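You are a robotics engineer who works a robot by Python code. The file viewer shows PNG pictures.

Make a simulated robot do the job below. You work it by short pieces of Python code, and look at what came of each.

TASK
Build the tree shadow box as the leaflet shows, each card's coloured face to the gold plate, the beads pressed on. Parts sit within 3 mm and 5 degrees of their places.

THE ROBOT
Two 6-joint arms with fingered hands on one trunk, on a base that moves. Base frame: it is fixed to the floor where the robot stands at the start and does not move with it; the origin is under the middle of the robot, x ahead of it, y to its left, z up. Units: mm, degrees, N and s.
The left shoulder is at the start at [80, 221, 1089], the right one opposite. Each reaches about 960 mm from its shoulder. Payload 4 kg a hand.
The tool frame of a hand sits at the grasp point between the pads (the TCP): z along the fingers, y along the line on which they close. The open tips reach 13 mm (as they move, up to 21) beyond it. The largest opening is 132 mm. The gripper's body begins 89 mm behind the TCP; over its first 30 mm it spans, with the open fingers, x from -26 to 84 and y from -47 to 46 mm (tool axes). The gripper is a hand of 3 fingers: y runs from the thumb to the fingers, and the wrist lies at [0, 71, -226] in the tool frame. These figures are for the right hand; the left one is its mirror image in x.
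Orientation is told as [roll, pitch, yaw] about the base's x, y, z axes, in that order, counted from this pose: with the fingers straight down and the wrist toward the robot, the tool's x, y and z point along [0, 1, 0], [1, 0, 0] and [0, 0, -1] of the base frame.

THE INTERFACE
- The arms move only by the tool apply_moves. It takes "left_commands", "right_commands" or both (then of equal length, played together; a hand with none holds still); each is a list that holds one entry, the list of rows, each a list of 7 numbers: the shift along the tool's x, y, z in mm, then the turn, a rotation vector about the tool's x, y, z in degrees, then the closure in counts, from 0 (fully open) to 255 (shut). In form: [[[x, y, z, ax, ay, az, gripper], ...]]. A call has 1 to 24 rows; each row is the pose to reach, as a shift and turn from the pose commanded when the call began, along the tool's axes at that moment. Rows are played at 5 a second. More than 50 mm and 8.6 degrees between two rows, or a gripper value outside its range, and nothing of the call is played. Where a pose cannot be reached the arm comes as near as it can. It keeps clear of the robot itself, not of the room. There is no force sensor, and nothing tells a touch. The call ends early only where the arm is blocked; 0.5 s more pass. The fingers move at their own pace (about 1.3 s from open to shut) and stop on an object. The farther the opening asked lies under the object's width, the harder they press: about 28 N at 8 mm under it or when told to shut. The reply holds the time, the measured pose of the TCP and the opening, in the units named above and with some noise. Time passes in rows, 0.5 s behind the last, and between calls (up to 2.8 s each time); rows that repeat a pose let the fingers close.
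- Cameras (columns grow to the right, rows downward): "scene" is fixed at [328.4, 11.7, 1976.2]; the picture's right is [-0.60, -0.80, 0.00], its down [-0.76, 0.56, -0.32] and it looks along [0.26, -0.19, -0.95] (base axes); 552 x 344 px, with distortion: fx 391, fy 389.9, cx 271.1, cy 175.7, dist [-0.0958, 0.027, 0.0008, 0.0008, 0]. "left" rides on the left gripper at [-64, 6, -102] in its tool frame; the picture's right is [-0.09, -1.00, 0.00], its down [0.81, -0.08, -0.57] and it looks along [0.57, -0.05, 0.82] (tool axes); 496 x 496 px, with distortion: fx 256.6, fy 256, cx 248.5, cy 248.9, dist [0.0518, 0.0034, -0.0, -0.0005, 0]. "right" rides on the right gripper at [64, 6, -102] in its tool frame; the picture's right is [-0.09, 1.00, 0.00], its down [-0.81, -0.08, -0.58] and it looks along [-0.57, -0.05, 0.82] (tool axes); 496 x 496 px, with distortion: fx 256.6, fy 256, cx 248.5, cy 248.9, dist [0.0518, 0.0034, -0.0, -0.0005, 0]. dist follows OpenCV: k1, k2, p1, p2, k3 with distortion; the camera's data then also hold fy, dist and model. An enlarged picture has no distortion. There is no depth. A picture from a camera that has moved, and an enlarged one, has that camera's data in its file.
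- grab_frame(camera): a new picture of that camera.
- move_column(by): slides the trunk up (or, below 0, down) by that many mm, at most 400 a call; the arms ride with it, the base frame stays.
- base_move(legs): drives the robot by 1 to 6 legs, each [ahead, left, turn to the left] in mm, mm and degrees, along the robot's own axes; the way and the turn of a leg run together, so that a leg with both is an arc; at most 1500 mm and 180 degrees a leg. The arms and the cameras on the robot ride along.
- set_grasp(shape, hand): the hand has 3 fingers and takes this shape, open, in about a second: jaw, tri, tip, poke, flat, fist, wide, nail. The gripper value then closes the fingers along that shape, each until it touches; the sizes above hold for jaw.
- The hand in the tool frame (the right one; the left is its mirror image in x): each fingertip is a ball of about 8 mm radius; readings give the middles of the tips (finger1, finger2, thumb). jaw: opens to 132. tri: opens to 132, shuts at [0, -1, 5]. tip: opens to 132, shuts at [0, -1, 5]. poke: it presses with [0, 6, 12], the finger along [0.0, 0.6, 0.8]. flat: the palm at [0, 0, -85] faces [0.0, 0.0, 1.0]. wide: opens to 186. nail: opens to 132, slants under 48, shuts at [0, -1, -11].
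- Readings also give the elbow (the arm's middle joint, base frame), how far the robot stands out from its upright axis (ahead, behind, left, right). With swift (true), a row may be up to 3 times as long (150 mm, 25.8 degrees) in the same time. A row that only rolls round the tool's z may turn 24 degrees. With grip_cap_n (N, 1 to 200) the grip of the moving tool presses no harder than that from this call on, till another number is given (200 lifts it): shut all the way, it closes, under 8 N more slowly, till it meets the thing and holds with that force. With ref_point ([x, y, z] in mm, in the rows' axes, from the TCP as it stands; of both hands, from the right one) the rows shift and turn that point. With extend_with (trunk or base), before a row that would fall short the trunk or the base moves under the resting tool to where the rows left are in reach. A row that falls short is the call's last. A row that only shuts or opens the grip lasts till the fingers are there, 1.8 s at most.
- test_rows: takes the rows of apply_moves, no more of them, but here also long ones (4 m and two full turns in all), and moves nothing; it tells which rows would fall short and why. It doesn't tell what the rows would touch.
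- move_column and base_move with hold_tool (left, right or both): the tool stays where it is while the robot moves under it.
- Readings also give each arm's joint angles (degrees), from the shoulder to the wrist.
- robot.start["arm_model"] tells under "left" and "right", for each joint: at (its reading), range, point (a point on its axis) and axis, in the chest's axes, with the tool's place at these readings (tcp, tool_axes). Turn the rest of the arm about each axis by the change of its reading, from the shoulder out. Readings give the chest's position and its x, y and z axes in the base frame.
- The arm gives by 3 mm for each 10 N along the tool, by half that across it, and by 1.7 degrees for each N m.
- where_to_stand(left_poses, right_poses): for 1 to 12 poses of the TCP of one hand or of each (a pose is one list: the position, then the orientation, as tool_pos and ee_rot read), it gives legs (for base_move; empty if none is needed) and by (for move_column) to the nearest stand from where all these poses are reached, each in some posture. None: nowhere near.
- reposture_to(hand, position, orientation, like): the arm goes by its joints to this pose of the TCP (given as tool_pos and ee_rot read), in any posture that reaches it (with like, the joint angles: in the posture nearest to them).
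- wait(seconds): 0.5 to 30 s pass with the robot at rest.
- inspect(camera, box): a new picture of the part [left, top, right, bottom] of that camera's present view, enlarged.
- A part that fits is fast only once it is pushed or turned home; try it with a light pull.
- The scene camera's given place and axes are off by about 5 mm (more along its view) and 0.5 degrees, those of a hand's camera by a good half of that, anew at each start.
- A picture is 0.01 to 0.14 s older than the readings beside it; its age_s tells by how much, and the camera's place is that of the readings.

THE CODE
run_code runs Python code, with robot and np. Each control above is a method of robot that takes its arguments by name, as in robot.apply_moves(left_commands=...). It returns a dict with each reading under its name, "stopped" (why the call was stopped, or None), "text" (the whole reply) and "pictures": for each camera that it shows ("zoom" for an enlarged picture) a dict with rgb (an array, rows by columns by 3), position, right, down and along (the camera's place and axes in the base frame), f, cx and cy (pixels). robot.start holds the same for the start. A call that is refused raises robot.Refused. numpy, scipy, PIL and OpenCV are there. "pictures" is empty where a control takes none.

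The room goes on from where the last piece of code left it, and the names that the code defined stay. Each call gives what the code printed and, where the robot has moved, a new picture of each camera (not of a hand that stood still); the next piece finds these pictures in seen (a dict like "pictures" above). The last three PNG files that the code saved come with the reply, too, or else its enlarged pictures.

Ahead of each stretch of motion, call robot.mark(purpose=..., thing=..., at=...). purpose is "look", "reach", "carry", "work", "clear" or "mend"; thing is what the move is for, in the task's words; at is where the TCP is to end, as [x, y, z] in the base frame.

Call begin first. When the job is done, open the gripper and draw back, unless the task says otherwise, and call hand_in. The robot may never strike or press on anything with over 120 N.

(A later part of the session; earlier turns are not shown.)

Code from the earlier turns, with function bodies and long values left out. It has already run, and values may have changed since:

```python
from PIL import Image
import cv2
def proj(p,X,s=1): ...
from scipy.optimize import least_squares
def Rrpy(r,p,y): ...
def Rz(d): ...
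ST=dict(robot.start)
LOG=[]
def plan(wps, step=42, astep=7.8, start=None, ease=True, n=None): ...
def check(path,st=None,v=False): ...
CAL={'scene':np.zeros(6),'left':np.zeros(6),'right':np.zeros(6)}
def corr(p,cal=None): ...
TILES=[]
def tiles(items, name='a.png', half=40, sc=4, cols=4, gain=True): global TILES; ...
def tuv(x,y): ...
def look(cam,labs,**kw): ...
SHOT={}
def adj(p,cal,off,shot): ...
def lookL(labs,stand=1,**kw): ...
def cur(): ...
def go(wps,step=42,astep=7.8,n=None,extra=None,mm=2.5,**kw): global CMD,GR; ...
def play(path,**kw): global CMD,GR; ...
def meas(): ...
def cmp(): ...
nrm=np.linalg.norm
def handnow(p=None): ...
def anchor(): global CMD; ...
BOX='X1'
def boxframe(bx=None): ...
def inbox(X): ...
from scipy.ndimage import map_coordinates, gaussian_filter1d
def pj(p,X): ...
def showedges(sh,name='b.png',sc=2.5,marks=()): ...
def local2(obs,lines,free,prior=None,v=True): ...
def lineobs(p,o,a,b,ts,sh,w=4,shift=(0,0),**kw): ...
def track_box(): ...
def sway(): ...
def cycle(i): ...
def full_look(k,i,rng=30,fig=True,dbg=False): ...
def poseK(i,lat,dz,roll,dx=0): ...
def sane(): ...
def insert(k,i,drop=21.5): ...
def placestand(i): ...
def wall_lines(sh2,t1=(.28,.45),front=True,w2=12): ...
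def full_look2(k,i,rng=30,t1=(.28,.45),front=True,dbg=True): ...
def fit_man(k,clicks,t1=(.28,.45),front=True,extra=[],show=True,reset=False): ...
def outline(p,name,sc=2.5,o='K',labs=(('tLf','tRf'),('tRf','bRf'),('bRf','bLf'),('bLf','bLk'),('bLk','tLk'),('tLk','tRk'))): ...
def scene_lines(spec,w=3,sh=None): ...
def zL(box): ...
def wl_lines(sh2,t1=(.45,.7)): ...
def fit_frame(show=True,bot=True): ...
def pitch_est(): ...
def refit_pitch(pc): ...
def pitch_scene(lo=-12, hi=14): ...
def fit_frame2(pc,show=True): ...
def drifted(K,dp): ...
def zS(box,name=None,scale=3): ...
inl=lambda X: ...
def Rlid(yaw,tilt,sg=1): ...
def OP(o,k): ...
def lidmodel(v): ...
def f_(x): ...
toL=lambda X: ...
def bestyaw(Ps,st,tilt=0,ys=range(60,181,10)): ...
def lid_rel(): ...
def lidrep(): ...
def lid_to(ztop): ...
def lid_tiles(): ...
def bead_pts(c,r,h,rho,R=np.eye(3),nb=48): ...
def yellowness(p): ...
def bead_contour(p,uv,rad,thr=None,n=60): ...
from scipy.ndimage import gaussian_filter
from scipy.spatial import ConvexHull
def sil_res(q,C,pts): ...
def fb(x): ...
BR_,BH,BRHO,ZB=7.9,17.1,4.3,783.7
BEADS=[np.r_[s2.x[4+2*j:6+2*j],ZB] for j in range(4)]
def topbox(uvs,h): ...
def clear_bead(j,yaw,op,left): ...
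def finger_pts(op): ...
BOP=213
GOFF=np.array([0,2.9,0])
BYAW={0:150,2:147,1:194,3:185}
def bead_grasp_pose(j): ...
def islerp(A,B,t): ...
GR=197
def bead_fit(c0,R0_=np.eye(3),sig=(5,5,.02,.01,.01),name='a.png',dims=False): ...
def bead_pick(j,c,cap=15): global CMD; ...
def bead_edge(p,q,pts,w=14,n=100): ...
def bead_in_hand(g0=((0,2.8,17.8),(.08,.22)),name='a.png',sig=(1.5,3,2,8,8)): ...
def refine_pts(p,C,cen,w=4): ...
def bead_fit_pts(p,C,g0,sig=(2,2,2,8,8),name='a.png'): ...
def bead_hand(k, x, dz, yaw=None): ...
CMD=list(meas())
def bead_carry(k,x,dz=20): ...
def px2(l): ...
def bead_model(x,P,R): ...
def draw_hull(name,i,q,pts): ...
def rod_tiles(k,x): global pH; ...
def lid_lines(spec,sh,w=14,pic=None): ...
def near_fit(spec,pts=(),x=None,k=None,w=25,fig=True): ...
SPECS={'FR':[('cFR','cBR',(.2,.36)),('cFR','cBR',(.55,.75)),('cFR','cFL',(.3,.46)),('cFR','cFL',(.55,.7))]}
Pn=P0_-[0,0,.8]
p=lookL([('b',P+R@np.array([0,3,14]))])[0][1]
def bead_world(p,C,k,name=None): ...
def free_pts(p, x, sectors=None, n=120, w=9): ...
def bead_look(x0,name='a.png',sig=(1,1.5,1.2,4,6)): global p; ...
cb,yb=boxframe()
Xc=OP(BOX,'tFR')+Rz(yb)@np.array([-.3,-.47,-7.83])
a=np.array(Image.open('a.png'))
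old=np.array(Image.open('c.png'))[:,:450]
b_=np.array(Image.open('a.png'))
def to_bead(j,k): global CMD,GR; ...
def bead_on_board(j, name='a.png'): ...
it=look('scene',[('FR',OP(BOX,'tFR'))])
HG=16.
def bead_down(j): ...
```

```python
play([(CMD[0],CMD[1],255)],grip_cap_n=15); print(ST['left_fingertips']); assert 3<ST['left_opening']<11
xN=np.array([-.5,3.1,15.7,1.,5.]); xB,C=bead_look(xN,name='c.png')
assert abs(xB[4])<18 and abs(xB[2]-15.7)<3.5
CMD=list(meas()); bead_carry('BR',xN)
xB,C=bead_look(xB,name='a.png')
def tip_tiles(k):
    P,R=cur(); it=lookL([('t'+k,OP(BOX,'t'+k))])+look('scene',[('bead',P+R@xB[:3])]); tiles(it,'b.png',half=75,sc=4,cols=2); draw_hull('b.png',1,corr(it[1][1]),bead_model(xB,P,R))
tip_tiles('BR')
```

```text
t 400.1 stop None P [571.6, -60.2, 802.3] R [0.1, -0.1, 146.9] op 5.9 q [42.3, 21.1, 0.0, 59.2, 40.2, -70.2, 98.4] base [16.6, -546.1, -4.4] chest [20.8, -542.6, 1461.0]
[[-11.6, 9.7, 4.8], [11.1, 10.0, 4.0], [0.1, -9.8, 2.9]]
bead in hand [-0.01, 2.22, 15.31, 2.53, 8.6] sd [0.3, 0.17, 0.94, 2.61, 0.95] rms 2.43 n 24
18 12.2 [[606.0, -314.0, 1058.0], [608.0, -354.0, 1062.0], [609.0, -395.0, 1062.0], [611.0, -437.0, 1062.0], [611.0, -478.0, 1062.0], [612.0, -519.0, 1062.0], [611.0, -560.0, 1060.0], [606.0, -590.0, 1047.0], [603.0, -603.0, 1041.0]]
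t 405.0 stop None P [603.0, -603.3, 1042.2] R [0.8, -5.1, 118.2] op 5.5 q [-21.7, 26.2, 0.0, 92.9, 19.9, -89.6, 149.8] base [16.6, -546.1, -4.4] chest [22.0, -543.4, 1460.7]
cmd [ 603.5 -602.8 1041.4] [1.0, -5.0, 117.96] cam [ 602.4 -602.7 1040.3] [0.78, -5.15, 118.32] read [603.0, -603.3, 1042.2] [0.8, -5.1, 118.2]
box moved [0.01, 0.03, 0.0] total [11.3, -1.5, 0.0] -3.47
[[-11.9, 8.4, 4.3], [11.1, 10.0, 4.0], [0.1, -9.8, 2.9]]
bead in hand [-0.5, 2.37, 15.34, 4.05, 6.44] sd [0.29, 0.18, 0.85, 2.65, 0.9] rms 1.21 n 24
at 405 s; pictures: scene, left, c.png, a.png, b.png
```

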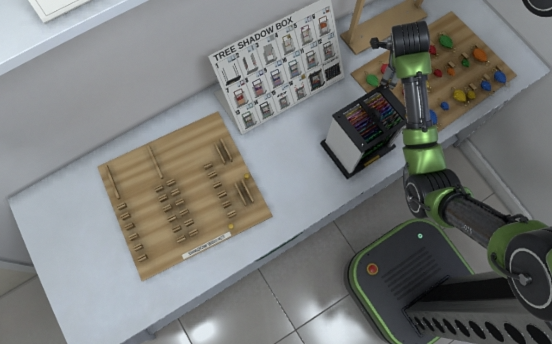

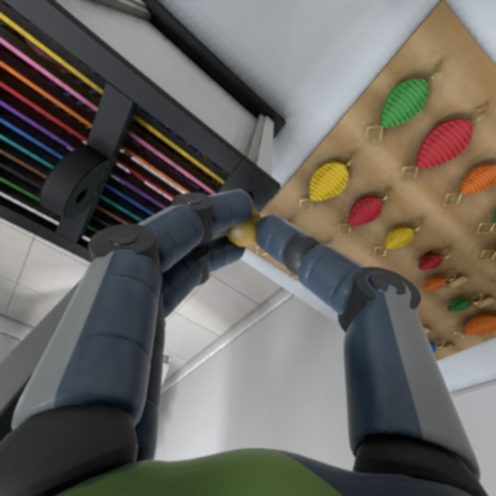

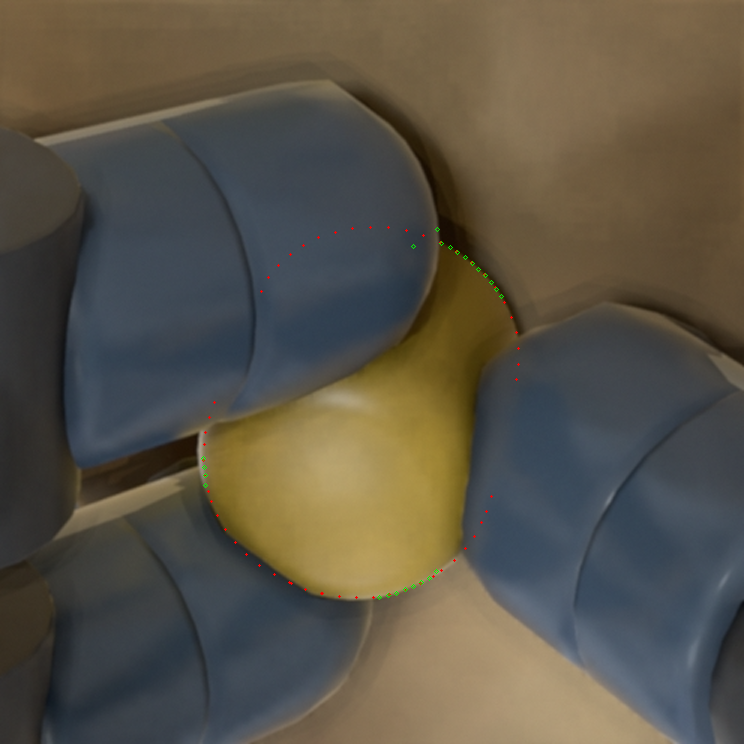

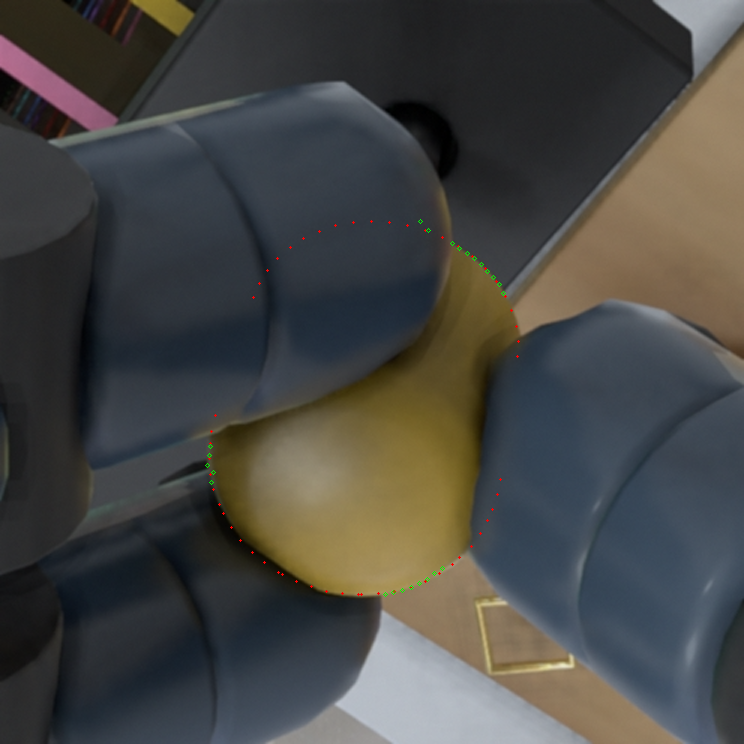

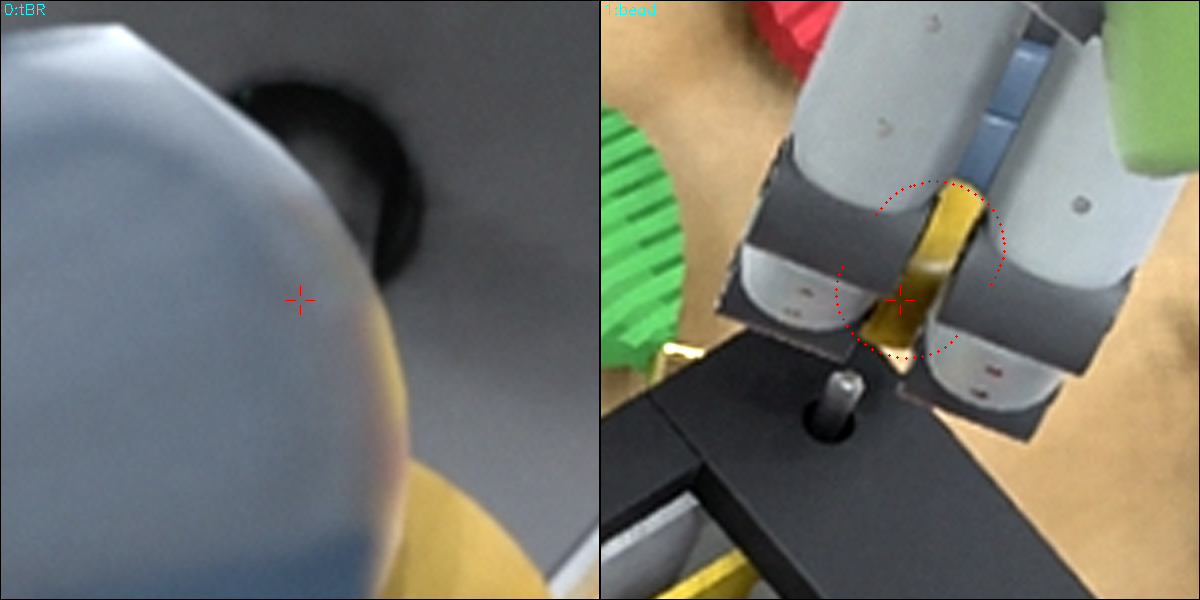

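```python
SPECS['BR']=[('cBR','cFR',(.03,.15)),('uBR','uBL',(.12,.3)),('uBR','uBL',(.4,.6)),('uBR','uBL',(.65,.85))]
def scene_rim(x,w=5,sec=14):
    P,R=handnow(); ps=look('scene',[('bead',P+R@x[:3])])[0][1]; q=corr(ps); uv=proj(q,bead_model(x,P,R)); Hh=uv[ConvexHull(uv).vertices]; cen=Hh.mean(0)
    im=gaussian_filter(ps['rgb'].astype(float),(.5,.5,0)); Y=((im[...,0]+im[...,1])/2-im[...,2])/(im.mean(2)+12); return ps,Hh,cen,Y
def joint_fit(k,x0,C,Cs=None,ps=None,w=25,sig=(1,1.5,1.2,4,6),pts=()):
    # shot offset and bead in hand together; C: hand outline (picture p), Cs: scene outline (picture ps)
    sh=[]; L=lid_lines(SPECS[k],sh,w=w); local2(list(pts),L,[],v=False); sh=[]; L=lid_lines(SPECS[k],sh,w=5); key=('left',len(LOG)); x0=np.array(x0,float)
    def f(v):
        SHOT[key]=v[:6]; P,R=handnow(); B=bead_model(v[6:],P,R); r=[v[:6]/[1,1,1,.1,.1,.1],(v[6:]-x0)/np.array(sig),sil_res(adj(p,CAL,{},SHOT),C,B)/1.]
        if Cs is not None: r.append(sil_res(corr(ps),Cs,B)/.6)
        for (o,a,b,ts),p_,ln in L:
            A,B_=OP(o,a),OP(o,b); nv=np.array([-ln[1][1],ln[1][0]]); r.append(np.array([(pj(p_,A+(B_-A)*t)-ln[0])@nv for t in ts])/1.3)
        for l,p_,uv in pts: r.append((pj(p_,OP(*l))-uv)/1.2)
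        return np.concatenate(r)
    s_=least_squares(f,np.r_[SHOT.get(key,np.zeros(6)),x0],loss='soft_l1'); f(s_.x); x=s_.x[6:]; Ph,Rh=handnow()
    e=np.array(inbox(Ph+Rh@x[:3]))-inbox(OP(BOX,'t'+k)); print('cost',round(s_.cost,1),'lines',len(L),'shot',s_.x[:6].round(2).tolist(),'bead',x.round(2).tolist(),'foot minus tip',e.round(2).tolist())
    showedges(sh,'b.png',.55); it=look('scene',[('bead',Ph+Rh@x[:3])]); tiles(it,'c.png',half=45,sc=6,cols=1); draw_hull('c.png',0,corr(it[0][1]),bead_model(x,Ph,Rh)); a=np.array(Image.open('c.png')); T0_=list(TILES)
    tiles([('b',p,Ph+Rh@np.array([0,3,10]))],'c.png',half=180,sc=1.5,cols=1,gain=False) if 0 else None
    im=cv2.resize(p['rgb'],(540,540),interpolation=cv2.INTER_CUBIC); uv=proj(adj(p,CAL,{},SHOT),bead_model(x,Ph,Rh)); s__=540/496
    for u_ in uv[ConvexHull(uv).vertices]: cv2.circle(im,tuple(int(v) for v in (u_+.5)*s__),1,(255,0,0),-1)
    for u_ in C: cv2.circle(im,tuple(int(v) for v in (u_+.5)*s__),2,(0,255,0),1)
    Image.fromarray(np.hstack([a,im])).save('c.png'); return x,e
C=refine_pts(p,(np.array([(456,246),(475,259),(492,276),(505,297),(515,320),(211,440),(208,462),(211,485),(385,595),(405,591),(430,579),(450,565),(466,551)])+.5)/1.5-.5,np.array([243,273.]),2)
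ps=TILES[1][1]; Cs=np.array([tuv(*uv)[2] for uv in((873,341),(888,346),(905,348),(955,179),(970,184),(981,194))])
xB,e=joint_fit('BR',xB,C,Cs,ps)
```

```text
Traceback (most recent call last):
  File "code180", line 25, in <module>
    xB,e=joint_fit('BR',xB,C,Cs,ps)
         ~~~~~~~~~^^^^^^^^^^^^^^^^^
  File "code180", line 7, in joint_fit
    sh=[]; L=lid_lines(SPECS[k],sh,w=w); local2(list(pts),L,[],v=False); sh=[]; L=lid_lines(SPECS[k],sh,w=5); key=('left',len(LOG)); x0=np.array(x0,float)
             ~~~~~~~~~^^^^^^^^^^^^^^^^^
  File "code168", line 4, in lid_lines
    A,B_=OP('L',a),OP('L',b); p_=pic or lookL([('e',A+(B_-A)*np.mean(ts))])[0][1]; L+=lineobs(p_,'L',a,b,ts,sh,w=w)
                                        ~~~~~~~~~~~~~~~~~~~~~~~~~~~~~~~~~~~^^^
IndexError: list index out of range
at 405 s; pictures: 1753_zoom.png, 1755_zoom.png, 1757_zoom.png
```

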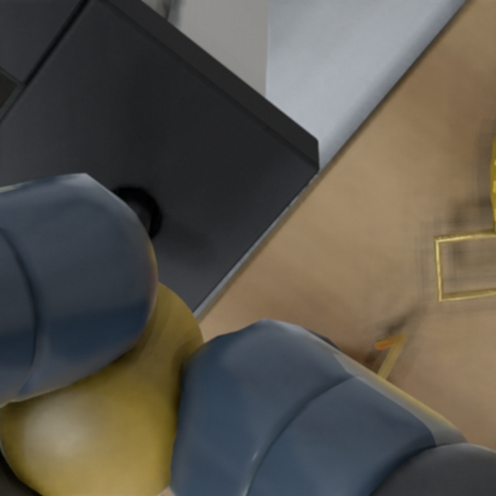

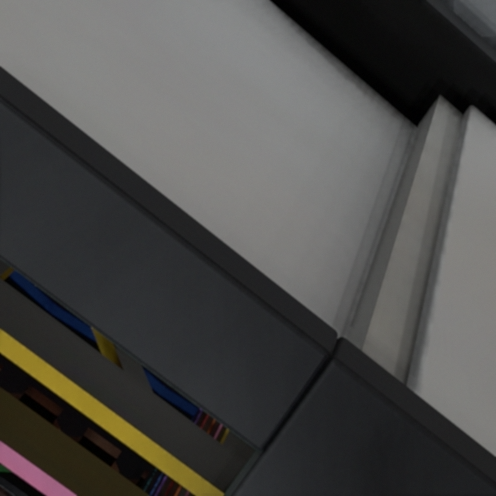

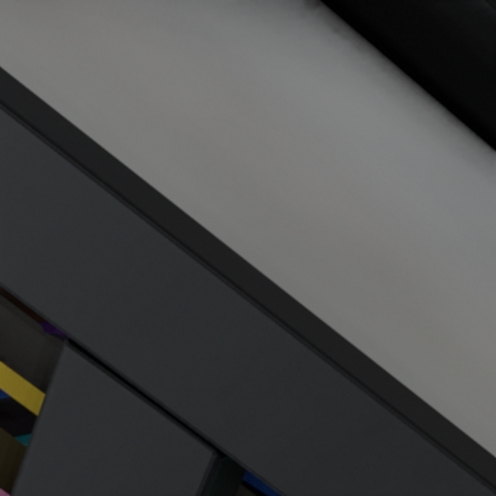

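```python
def lid_lines(spec,sh,w=14,pic=None):
    L=[]
    for a,b,ts in spec:
        A,B_=OP('L',a),OP('L',b); it=lookL([('e',A+(B_-A)*np.mean(ts))])
        if it: L+=lineobs(it[0][1],'L',a,b,ts,sh,w=w)
    return L
SPECS['BR']=[('cBR','cFR',(.03,.15)),('uBR','uBL',(.16,.3)),('uBR','uBL',(.42,.58)),('bBL','bFL',(.03,.25))]
xB,e=joint_fit('BR',xB,C,Cs,ps,w=18)
```

```text
cost 4.9 lines 4 shot [0.92, -0.17, -0.95, -0.0, -0.03, -0.02] bead [-0.7, 2.27, 14.15, 0.79, 6.99] foot minus tip [0.54, -0.76, 19.31]
at 405 s; pictures: b.png, c.png
```

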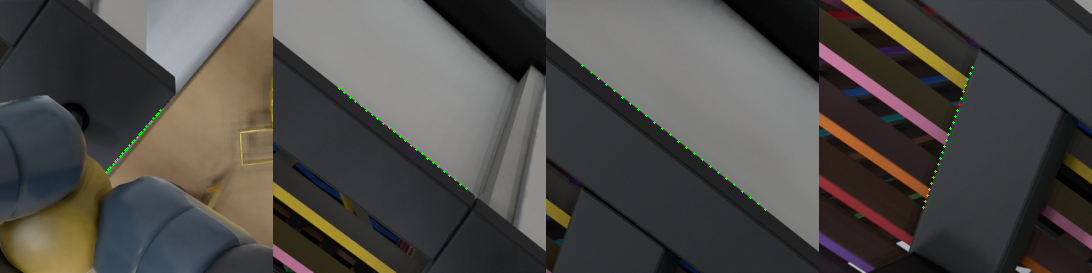

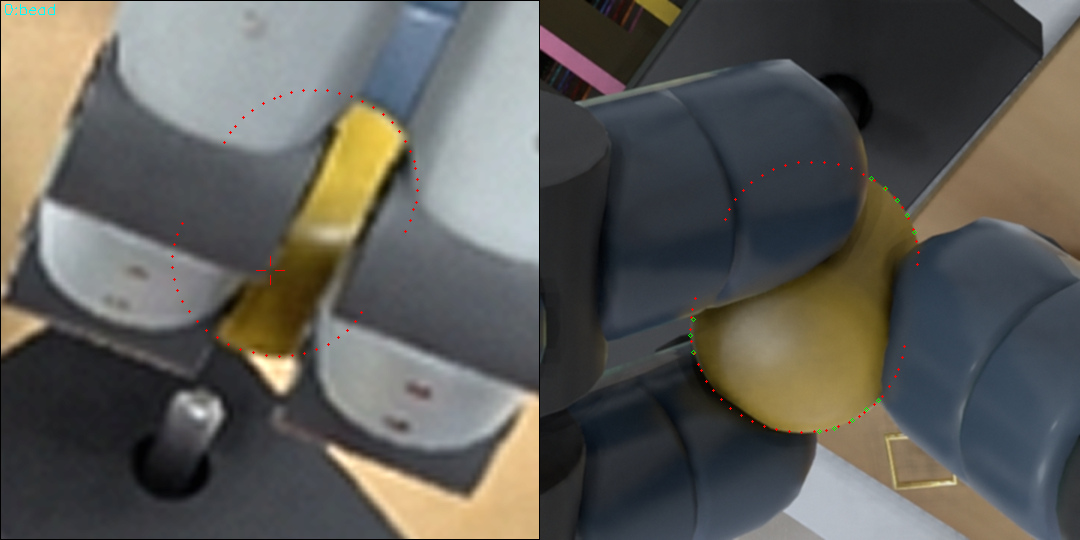

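```python
def auto_scene(x,w=4):
    P,R=handnow(); ps=look('scene',[('bead',P+R@x[:3])])[0][1]; q=corr(ps); uv=proj(q,bead_model(x,P,R)); Hh=uv[ConvexHull(uv).vertices]; cen=Hh.mean(0)
    im=gaussian_filter(ps['rgb'].astype(float),(.5,.5,0)); Y=(im[...,0]+im[...,1])/2-im[...,2]; out=[]; ss=np.arange(-w-3,w+3.01,.2)
    for c_ in Hh:
        n_=(c_-cen)/nrm(c_-cen); Q=(c_+ss[:,None]*n_).T[::-1]; y_=map_coordinates(Y,Q,order=1); col=np.stack([map_coordinates(im[...,j],Q,order=1) for j in range(3)],1)
        if (col[:8,2]/(col[:8,0]+1)).max()>.5 or y_[:8].min()<15: continue
        g=nrm(gaussian_filter1d(col,3,axis=0,order=1),axis=1); g[:12]=0; g[-12:]=0; out.append(c_+ss[np.argmax(g)]*n_)
    return ps,(np.array(out) if out else None)
def relook(k,x,sectors,w=18):
    global p
    P,R=cur(); p=lookL([('b',P+R@np.array([0,3,12]))])[0][1]; C=free_pts(p,x,sectors,w=10)
    x1,e=joint_fit(k,x,C,w=w,sig=(.6,.8,.6,2,4)); ps,Cs=auto_scene(x1)
    if Cs is not None: print('scene rim points',len(Cs),'res',sil_res(corr(ps),Cs,bead_model(x1,*handnow())).round(1).tolist())
    return x1,e
SEC2=((33,60),(186,200),(275,305))
def bead_hover(k,x,lean=None,dz=2.3):
    anchor(); x=x.copy()
    if lean is not None: x[4]=lean
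    Ph,Rh=bead_hand(k,x,dz); go([(Ph+[0,0,6],Rh,255),(Ph,Rh,255)],step=11,astep=3); cmp(); print(ST['left_fingertips'])
bead_hover('BR',xB,5.5); xB,e=relook('BR',xB,SEC2)
```

```text
t 406.1 stop None P [603.9, -604.3, 1024.1] R [0.7, -5.1, 117.7] op 5.5 q [-21.5, 25.2, 0.0, 91.4, 20.2, -87.6, 148.4] base [16.6, -546.1, -4.4] chest [22.1, -543.5, 1460.7]
cmd [ 602.9 -602.1 1022.2] [0.79, -5.5, 117.96] cam [ 603.8 -602.2 1023.8] [0.7, -5.13, 117.76] read [603.9, -604.3, 1024.1] [0.7, -5.1, 117.7]
[[-11.9, 8.4, 4.3], [11.1, 10.0, 4.0], [0.1, -9.8, 2.9]]
no edge L cBR cFR 0.33
no edge L cBR cFR 0.33
cost 11.1 lines 3 shot [-0.28, -0.43, -0.11, -0.01, -0.0, 0.01] bead [-0.54, 2.14, 14.36, 0.33, 7.64] foot minus tip [0.74, -0.69, 3.46]
scene rim points 15 res [-3.4, -3.0, -2.8, -2.4, -2.2, -2.0, -2.9, -3.0, 3.8, 2.4, 2.6, 2.6, 2.6, 2.6, 2.6]
at 406 s; pictures: scene, left, b.png, c.png
```

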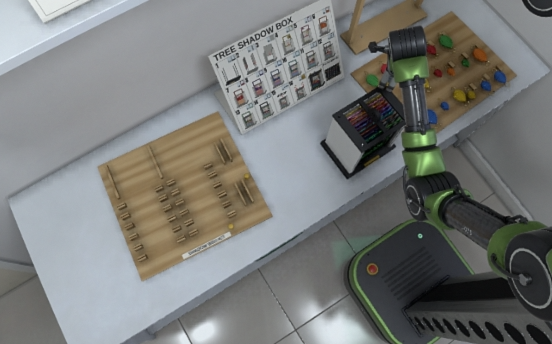

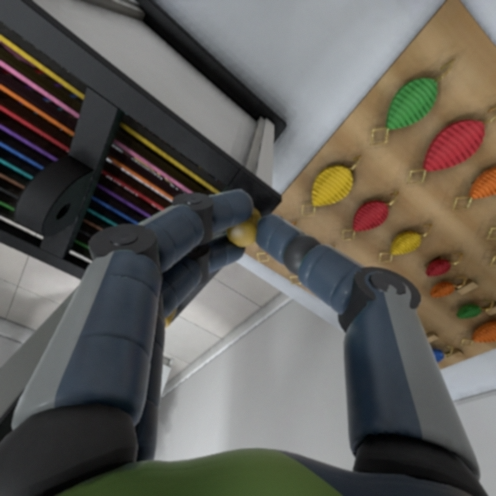

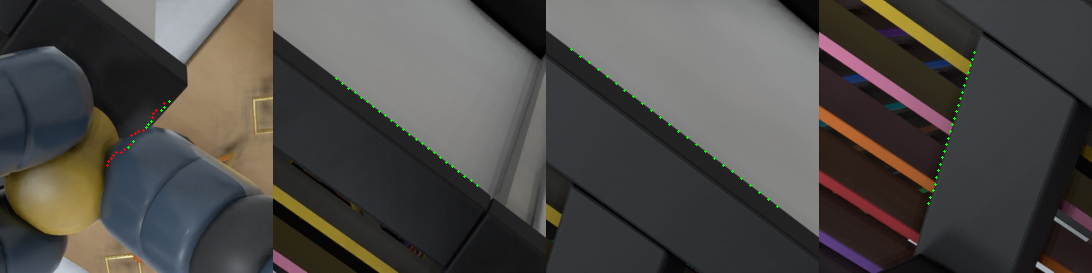

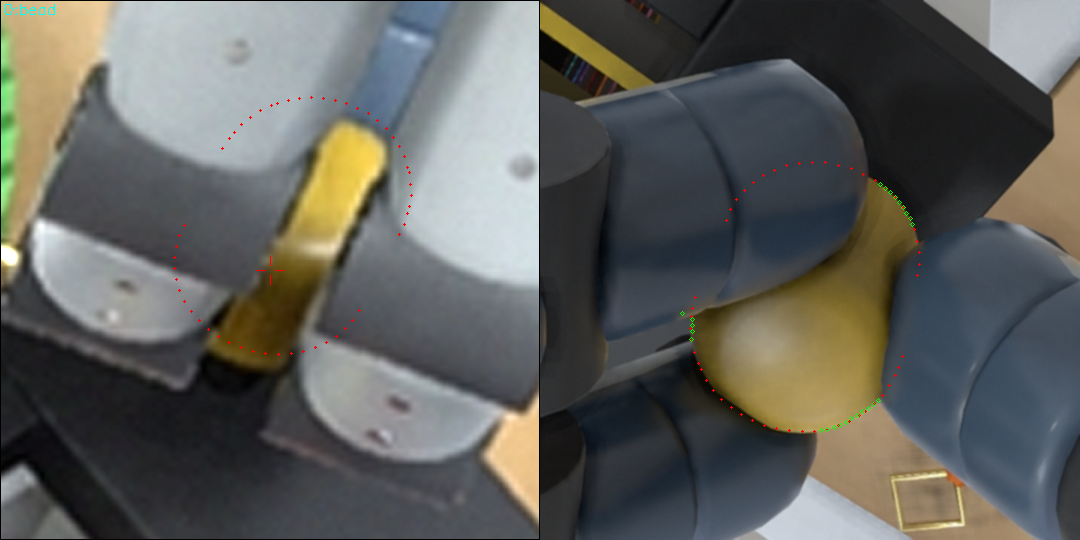

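```python
SPECS['BR']=[('cBR','cFR',(.012,.075)),('uBR','uBL',(.16,.3)),('uBR','uBL',(.42,.58)),('bBL','bFL',(.03,.25))]
def relook(k,x,sectors,w=18):
    global p
    P,R=cur(); p=lookL([('b',P+R@np.array([0,3,12]))])[0][1]; C=free_pts(p,x,sectors,w=10)
    x1,e=joint_fit(k,x,C,w=w,sig=(.6,.8,.6,2,4)); ps,Cs=auto_scene(x1)
    if Cs is not None:
        print('scene rim res',sil_res(corr(ps),Cs,bead_model(x1,*handnow())).round(1).tolist())
        x1,e=joint_fit(k,x,C,Cs[::2],ps,w=w,sig=(.6,.8,.6,2,4)); print('   after',sil_res(corr(ps),Cs,bead_model(x1,*handnow())).round(1).tolist())
    return x1,e
xB,e=relook('BR',np.array([-.7,2.27,14.15,.8,7.]),((33,60),(192,203),(275,305)))
```

```text
cost 4.3 lines 4 shot [-0.67, 0.19, -1.44, -0.0, -0.0, 0.01] bead [-0.5, 2.14, 14.41, 0.17, 7.45] foot minus tip [0.27, -0.1, 2.08]
scene rim res [-0.2, 0.2, 0.2, 0.6, 0.8, -0.8, -2.6, -1.4, -2.0, 0.8, 0.2, 0.0, 0.0, 0.0, 0.0, -0.2]
cost 10.8 lines 4 shot [-0.66, 0.22, -1.48, -0.01, 0.0, 0.01] bead [-0.52, 2.15, 14.36, 0.04, 7.39] foot minus tip [0.28, -0.06, 2.1]
   after [-0.2, 0.2, 0.2, 0.6, 0.9, -0.7, -2.5, -1.3, -1.9, 0.8, 0.2, 0.0, -0.0, -0.0, -0.0, -0.2]
at 406 s; pictures: b.png, c.png
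```

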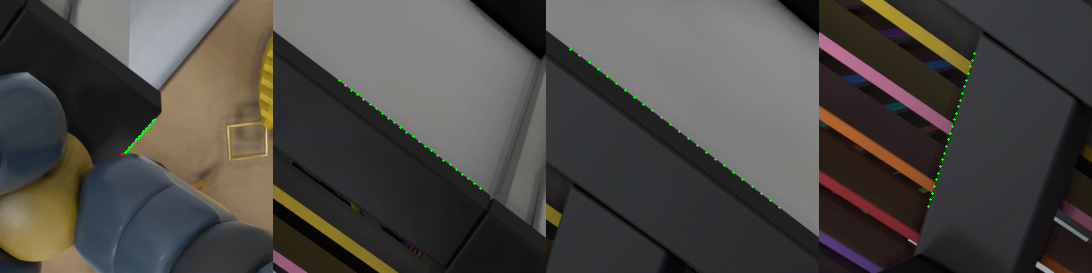

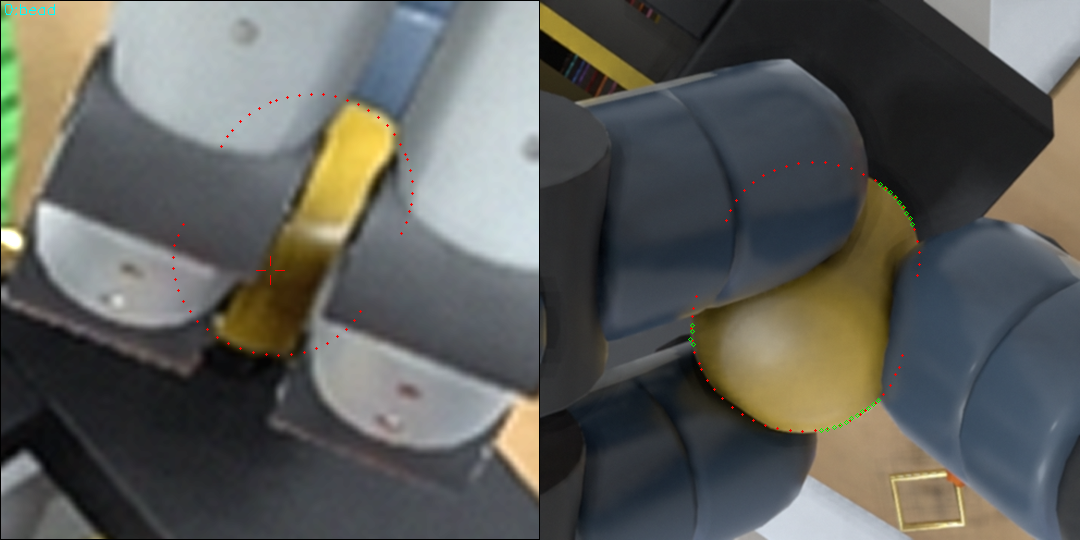

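```python
def bead_on(k,x,sectors):
    global Pn
    anchor(); Rk=CMD[1]; hp=lambda z_:OP(BOX,'t'+k)+[0,0,z_]-Rk@x[:3]; Pn=hp(-9.1)
    robot.mark(purpose='work',thing='gold bead',at=[float(v) for v in Pn])
    play([(hp(z_),Rk,255) for z_ in (1,-1.3,-3.6,-6,-8)]); cmp(); track_box(); x1,e=relook(k,x,sectors)
    if e[2]>-6.3 or nrm(e[:2])>1.3: print('not on'); return x1,False
    play([(hp(z_),Rk,255) for z_ in (-10.3,-12.5,-14.5,-15.7)]); cmp(); print(ST['left_fingertips']); track_box(); x1,e=relook(k,x1,sectors); return x1,True
SPECS['BR'][0]=('cBR','cFR',(.012,.06))
SEC2=((33,60),(192,203),(275,305))
xP,ok=bead_on('BR',xB,SEC2)
```

```text
t 407.4 stop None P [603.6, -603.1, 1015.7] R [0.7, -5.1, 117.7] op 5.4 q [-21.5, 24.7, 0.0, 90.6, 20.2, -86.3, 147.9] base [16.6, -546.1, -4.4] chest [22.0, -543.6, 1460.8]
cmd [ 602.9 -601.9 1012.2] [0.7, -5.13, 117.77] cam [ 601.8 -602.  1013.1] [0.68, -5.16, 117.77] read [603.6, -603.1, 1015.7] [0.7, -5.1, 117.7]
box moved [-0.0, 0.01, 0.0] total [11.3, -1.5, 0.0] -3.47
no edge L cBR cFR 0.5
cost 3.7 lines 3 shot [1.24, 0.27, -0.11, -0.0, -0.02, -0.02] bead [-0.46, 1.93, 14.37, 0.19, 8.23] foot minus tip [0.27, -0.04, -7.19]
scene rim res [-1.0, -0.6, 0.0, 0.2, 0.2, -1.0, -2.8, -4.3, -2.2, 1.0, 0.6, 0.6, 0.4, 0.4, 0.4]
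no edge L cBR cFR 0.38
no edge L cBR cFR 0.42
cost 9.8 lines 3 shot [1.12, 0.54, -0.56, -0.0, -0.02, -0.0] bead [-0.56, 1.95, 14.04, -0.58, 8.08] foot minus tip [0.22, 0.25, -7.31]
   after [-0.4, 0.1, 0.7, 1.0, 1.0, -0.2, -1.9, -3.5, -1.3, 0.7, 0.2, 0.1, -0.1, -0.2, -0.2]
t 408.4 stop None P [602.7, -603.5, 1014.0] R [0.4, -5.1, 117.7] op 5.8 q [-21.6, 24.8, 0.0, 90.0, 20.1, -85.7, 147.7] base [16.6, -546.1, -4.4] chest [20.1, -543.3, 1461.9]
cmd [ 602.9 -601.9 1004.5] [0.7, -5.13, 117.77] cam [ 603.1 -601.1 1011.6] [0.56, -5.17, 117.72] read [602.7, -603.5, 1014.0] [0.4, -5.1, 117.7]
[[-11.9, 8.4, 4.3], [11.9, 10.1, 4.8], [0.1, -9.8, 2.9]]
box moved [-0.0, 0.0, 0.0] total [11.3, -1.5, 0.0] -3.47
no edge L cBR cFR 0.46
no edge L bBL bFL 0.17
no edge L cBR cFR 0.33
no edge L bBL bFL 0.25
cost 3.7 lines 2 shot [0.52, -0.03, -0.16, -0.01, -0.01, -0.02] bead [-0.02, 2.48, 14.32, -0.77, 5.63] foot minus tip [0.11, 0.82, -8.67]
scene rim res [1.0, 1.2, 1.6, 2.0, 1.6, -0.4, -2.1, -4.5, -1.2, -1.3, -1.2, -1.4]
no edge L cBR cFR 0.42
no edge L bBL bFL 0.42
no edge L cBR cFR 0.38
no edge L bBL bFL 0.29
cost 9.3 lines 2 shot [0.9, 0.4, 0.77, 0.0, -0.0, -0.01] bead [-0.17, 2.52, 13.94, -1.51, 5.39] foot minus tip [0.57, 1.36, -7.35]
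   after [-0.1, 0.3, 0.9, 1.5, 1.4, -0.3, -1.8, -3.8, -0.5, -0.3, 0.2, -0.2]
at 408 s; pictures: scene, left, b.png, c.png
```

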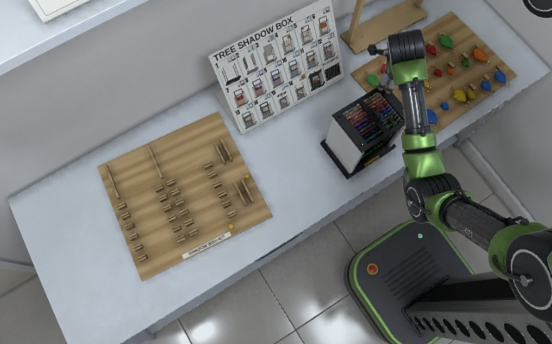

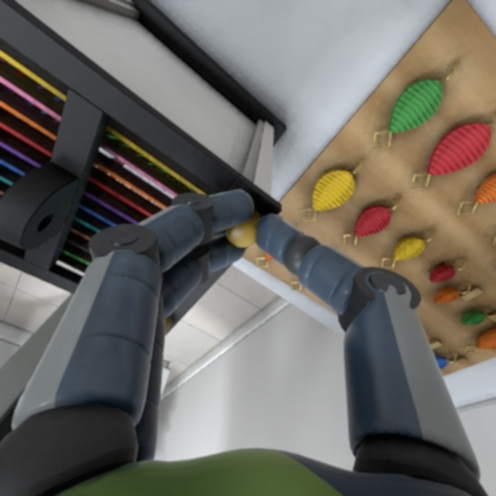

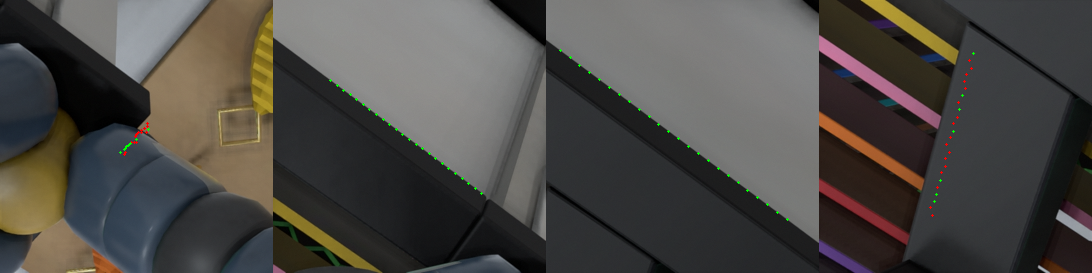

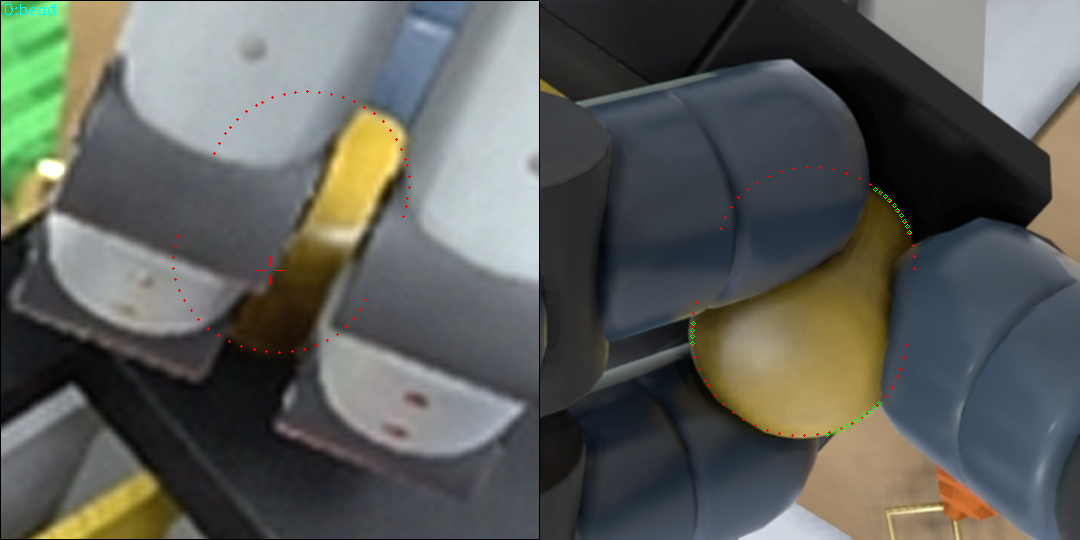

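```python
def seat_tile(k,sc=7):
    T_=OP(BOX,'t'+k); it=look('scene',[(k,T_)]); tiles(it,'t.png',half=36,sc=sc,cols=1); draw_hull('t.png',0,corr(it[0][1]),bead_pts(T_+[0,0,-9.09],BR_,BH,BRHO)); a=np.array(Image.open('t.png')); os.remove('t.png'); return a
import os
def bead_pull(k,up=3.6):
    a=seat_tile(k); Rk=CMD[1]
    play([(Pn+[0,0,-3],Rk,255),(Pn+[0,0,0],Rk,255)])
    play([(Pn+[0,0,z_],Rk,255) for z_ in (.3,1.5,2.7,up)],grip_cap_n=5); cmp(); print(ST['left_fingertips']); track_box()
    Image.fromarray(np.hstack([a,seat_tile(k)])).save('a.png')
bead_pull('BR')
```

```text
t 409.1 stop None P [602.7, -603.4, 1014.4] R [0.7, -5.4, 117.7] op 5.4 q [-21.6, 24.9, 0.0, 90.1, 20.0, -86.3, 147.9] base [16.6, -546.1, -4.4] chest [21.4, -544.4, 1459.7]
t 410.2 stop None P [603.8, -602.7, 1014.9] R [0.8, -5.4, 117.6] op 4.6 q [-21.6, 24.9, 0.0, 90.4, 20.1, -86.6, 148.1] base [16.6, -546.1, -4.4] chest [22.4, -544.3, 1460.4]
cmd [ 602.9 -601.9 1014.7] [0.7, -5.13, 117.77] cam [ 602.6 -602.3 1014.2] [0.84, -5.62, 117.78] read [603.8, -602.7, 1014.9] [0.8, -5.4, 117.6]
[[-11.9, 8.4, 4.3], [12.0, 10.0, 4.5], [0.5, -11.2, 3.7]]
box moved [0.03, 0.01, 0.0] total [11.3, -1.4, 0.0] -3.46
at 410 s; pictures: scene, a.png
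```

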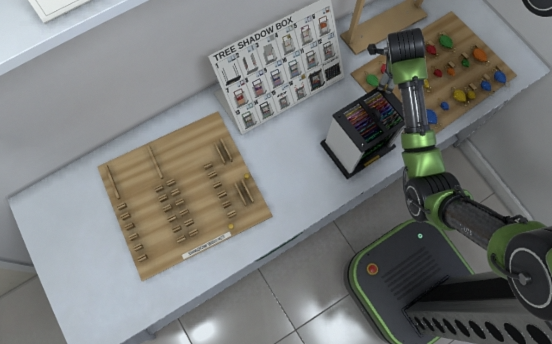

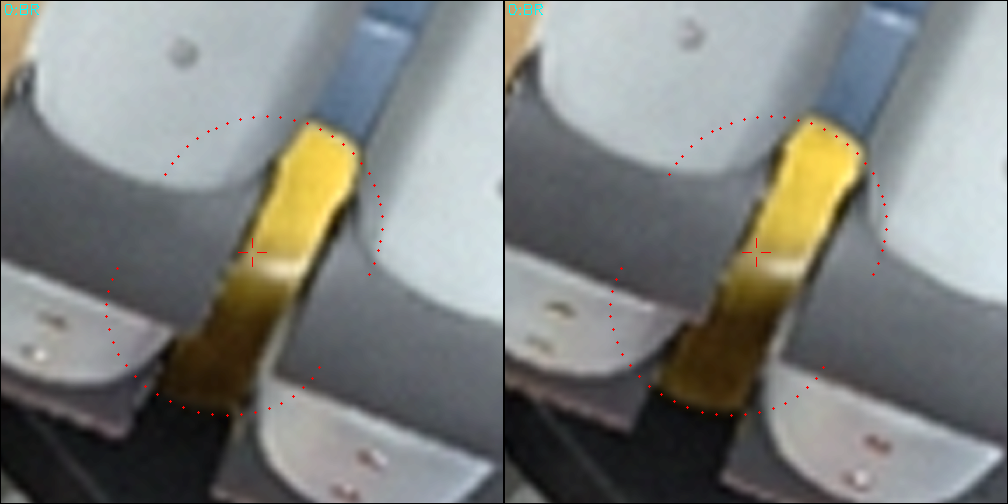

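```python
def to_bead(j,k):
    global GR,CMD
    CMD=list(meas()); Ph,Rh=CMD; G,RGb=bead_grasp_pose(j); best=None; GR0=GR; GR=BOP
    for f1 in (.35,.2,.08,0):
      for f2 in (.92,.8,.7):
        w=[(Ph+[0,0,18],Rh,BOP),(np.array([Ph[0],Ph[1]+25,1060]),islerp(Rh,RGb,min(.03,f1)),BOP)]
        w+=[(np.array([Ph[0]*.8+G[0]*.2,-370 if k[1]=='R' else -350,1060 if k[1]=='R' else 1052]),islerp(Rh,RGb,f1),BOP)]
        w+=[(np.array([G[0]*.9+Ph[0]*.1,G[1]-(45 if j!=3 else 20),905]),islerp(Rh,RGb,f2),BOP),(G+[0,0,34],RGb,BOP)]
        path=plan(w,44,8,start=tuple(CMD)); mg=check(path); sc_=min(mg,7)-.3*len(path)
        if best is None or sc_>best[0]: best=(sc_,mg,path,f1,f2)
    _,mg,path,f1,f2=best; print(len(path),mg,f1,f2,[np.round(p_[0]).tolist() for p_ in path]); GR=GR0; assert mg>2.5
    robot.mark(purpose='clear',thing='gold bead',at=[float(x) for x in Ph+[0,8,42]])
    play([(Ph,Rh,BOP)],grip_cap_n=15)
    robot.mark(purpose='reach',thing='gold bead',at=[float(x) for x in G]); play(path); cmp(); track_box()
to_bead(1,'BR'); bead_on_board(1); Image.fromarray(np.hstack([seat_tile('FR'),seat_tile('BR')])).save('b.png')
```

```text
18 18.8 0.35 0.92 [[603.0, -602.0, 1035.0], [603.0, -572.0, 1060.0], [603.0, -530.0, 1060.0], [602.0, -488.0, 1060.0], [601.0, -446.0, 1060.0], [600.0, -405.0, 1060.0], [599.0, -363.0, 1060.0], [598.0, -321.0, 1055.0], [597.0, -281.0, 1044.0], [595.0, -242.0, 1028.0], [593.0, -205.0, 1009.0], [592.0, -169.0, 987.0], [590.0, -135.0, 963.0], [589.0, -102.0, 937.0], [587.0, -72.0, 908.0], [586.0, -46.0, 875.0], [586.0, -30.0, 846.0], [585.0, -23.0, 833.0]]
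t 411.4 stop None P [603.5, -602.7, 1016.0] R [0.8, -5.4, 117.6] op 22.8 q [-21.5, 25.1, 0.0, 90.5, 20.1, -86.9, 148.1] base [16.6, -546.1, -4.4] chest [21.9, -544.1, 1460.6]
t 416.3 stop None P [585.0, -25.4, 832.8] R [0.2, 0.0, -166.0] op 22.8 q [40.2, 18.0, 0.0, 69.0, 18.1, -50.4, 151.4] base [16.6, -546.1, -4.4] chest [21.3, -543.1, 1461.4]
cmd [585.4 -23.4 832.7] [0.0, 0.0, -166.0] cam [584.9 -24.6 831.2] [0.23, -0.15, -165.98] read [585.0, -25.4, 832.8] [0.2, 0.0, -166.0]
box moved [0.07, -0.02, 0.0] total [11.4, -1.5, 0.0] -3.44
n 100 med 0.5 shot [0.29, 0.12, -1.29] bead foot in hand [-1.23, 2.26, 46.26]
at 416 s; pictures: scene, left, a.png, b.png
```

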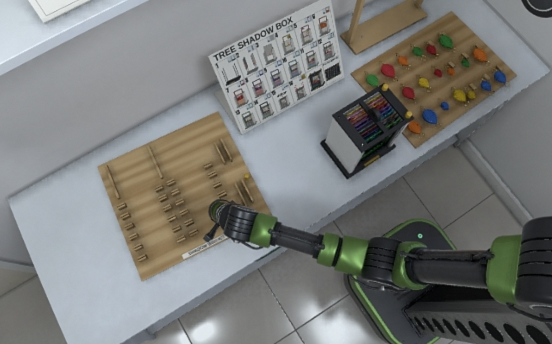

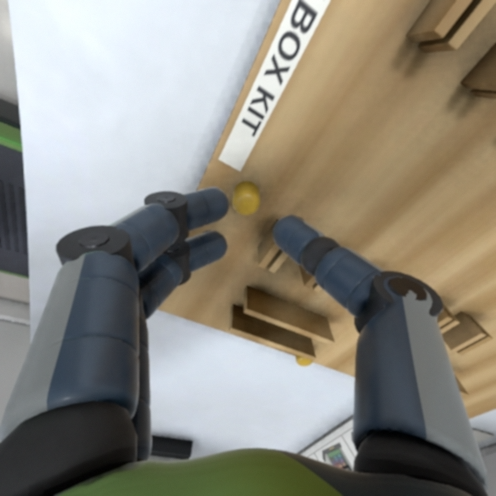

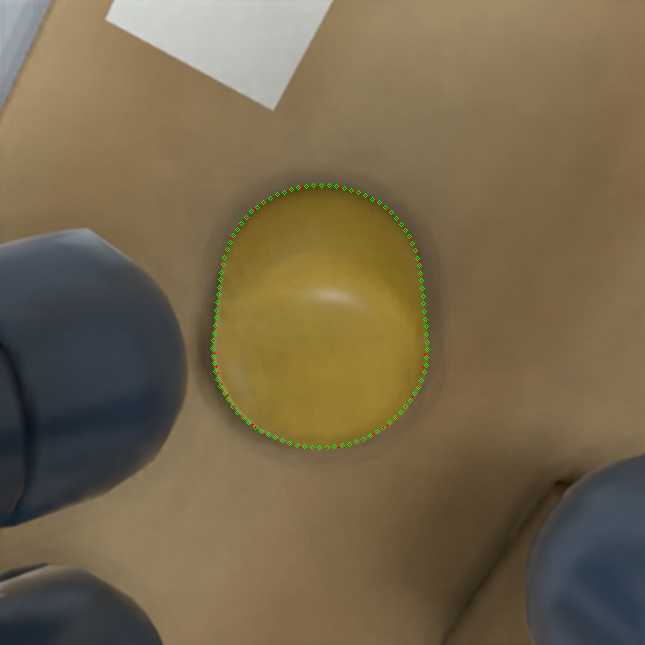

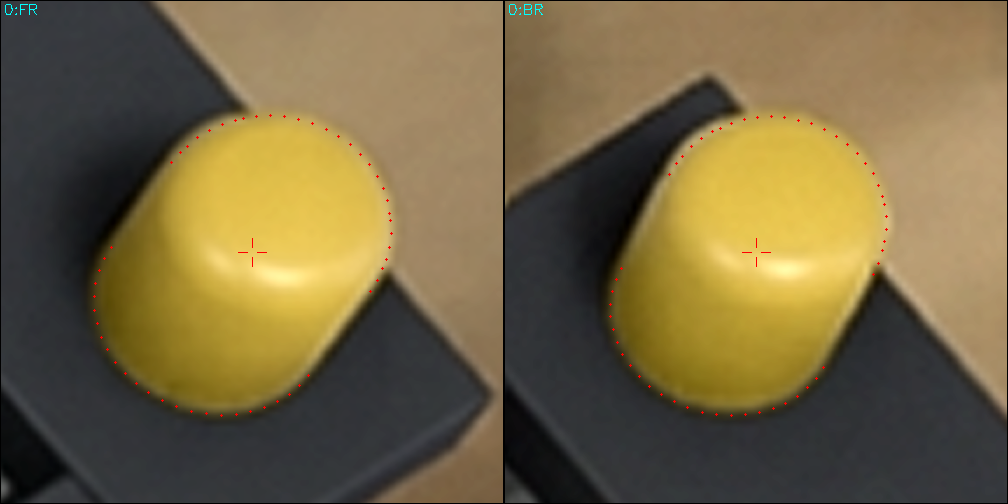

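```python
HG=16.6
def bead_fetch(j,k):
    global CMD,xB
    bead_down(j); Ph,Rh=handnow(); t_=Rh.T@(BEADS[j]-Ph)
    assert abs(t_[0])<2 and abs(t_[1]-2.9)<2.2 and 14.5<t_[2]<19.5,t_
    dz_=t_[2]-HG; Pc=CMD[0]-[0,0,dz_ if abs(dz_)>1 else 0]
    play(([(Pc,CMD[1],BOP)] if abs(dz_)>1 else [])+[(Pc,CMD[1],255)],grip_cap_n=15); print(ST['left_fingertips']); assert 3<ST['left_opening']<11
    xB,C=bead_look(xN,name='c.png'); assert abs(xB[4])<18 and abs(xB[2]-15.7)<3.5
    CMD=list(meas()); bead_carry(k,xN); xB,C=bead_look(xB,name='a.png'); tip_tiles(k)
bead_fetch(1,'BL')
```

```text
t 417.6 stop None P [586.6, -24.2, 803.5] R [-0.2, 0.3, -166.2] op 22.8 q [40.2, 19.1, 0.0, 62.4, 19.7, -44.9, 148.8] base [16.6, -546.1, -4.4] chest [21.4, -543.1, 1461.4]
cmd [585.4 -23.4 800.3] [0.0, 0.0, -166.0] cam [586.2 -23.3 802.6] [-0.16, 0.26, -166.01] read [586.6, -24.2, 803.5] [-0.2, 0.3, -166.2]
n 100 med 0.49 shot [-0.08, 0.32, -0.75] bead foot in hand [0.28, 3.74, 18.08]
t 419.2 stop None P [587.4, -24.3, 801.8] R [-0.2, 0.3, -166.2] op 9.7 q [40.2, 19.3, 0.0, 61.9, 19.8, -44.5, 148.6] base [16.6, -546.1, -4.4] chest [21.4, -543.1, 1461.4]
[[-12.2, 7.1, 3.4], [12.1, 13.4, 5.3], [-0.1, -9.4, 2.0]]
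bead in hand [0.31, 2.76, 12.9, -2.52, 10.08] sd [0.46, 0.2, 1.24, 2.62, 1.17] rms 3.4 n 24
15 18.7 [[598.0, -168.0, 995.0], [600.0, -204.0, 1012.0], [602.0, -240.0, 1027.0], [604.0, -277.0, 1040.0], [606.0, -316.0, 1049.0], [609.0, -355.0, 1054.0], [611.0, -394.0, 1052.0], [614.0, -425.0, 1045.0], [615.0, -438.0, 1041.0]]
t 423.0 stop None P [615.7, -437.0, 1042.3] R [0.8, -5.2, 135.1] op 8.6 q [-4.1, 19.6, 0.0, 103.5, 20.4, -93.7, 150.7] base [16.6, -546.1, -4.4] chest [22.4, -543.8, 1460.4]
cmd [ 614.7 -437.8 1041.4] [1.0, -5.0, 134.96] cam [ 613.8 -436.8 1041.2] [0.92, -5.15, 135.13] read [615.7, -437.0, 1042.3] [0.8, -5.2, 135.1]
no edge X1 g2 g3 0.42
box moved [0.0, 0.0, 0.0] total [11.4, -1.5, 0.0] -3.44
[[-11.9, 6.9, 4.1], [11.9, 12.7, 3.5], [-0.1, -9.4, 2.0]]
bead in hand [-2.4, 4.23, 12.0, 6.54, 0.85] sd [0.44, 0.2, 1.04, 3.52, 1.03] rms 3.38 n 27
at 423 s; pictures: scene, left, c.png, a.png, b.png
```

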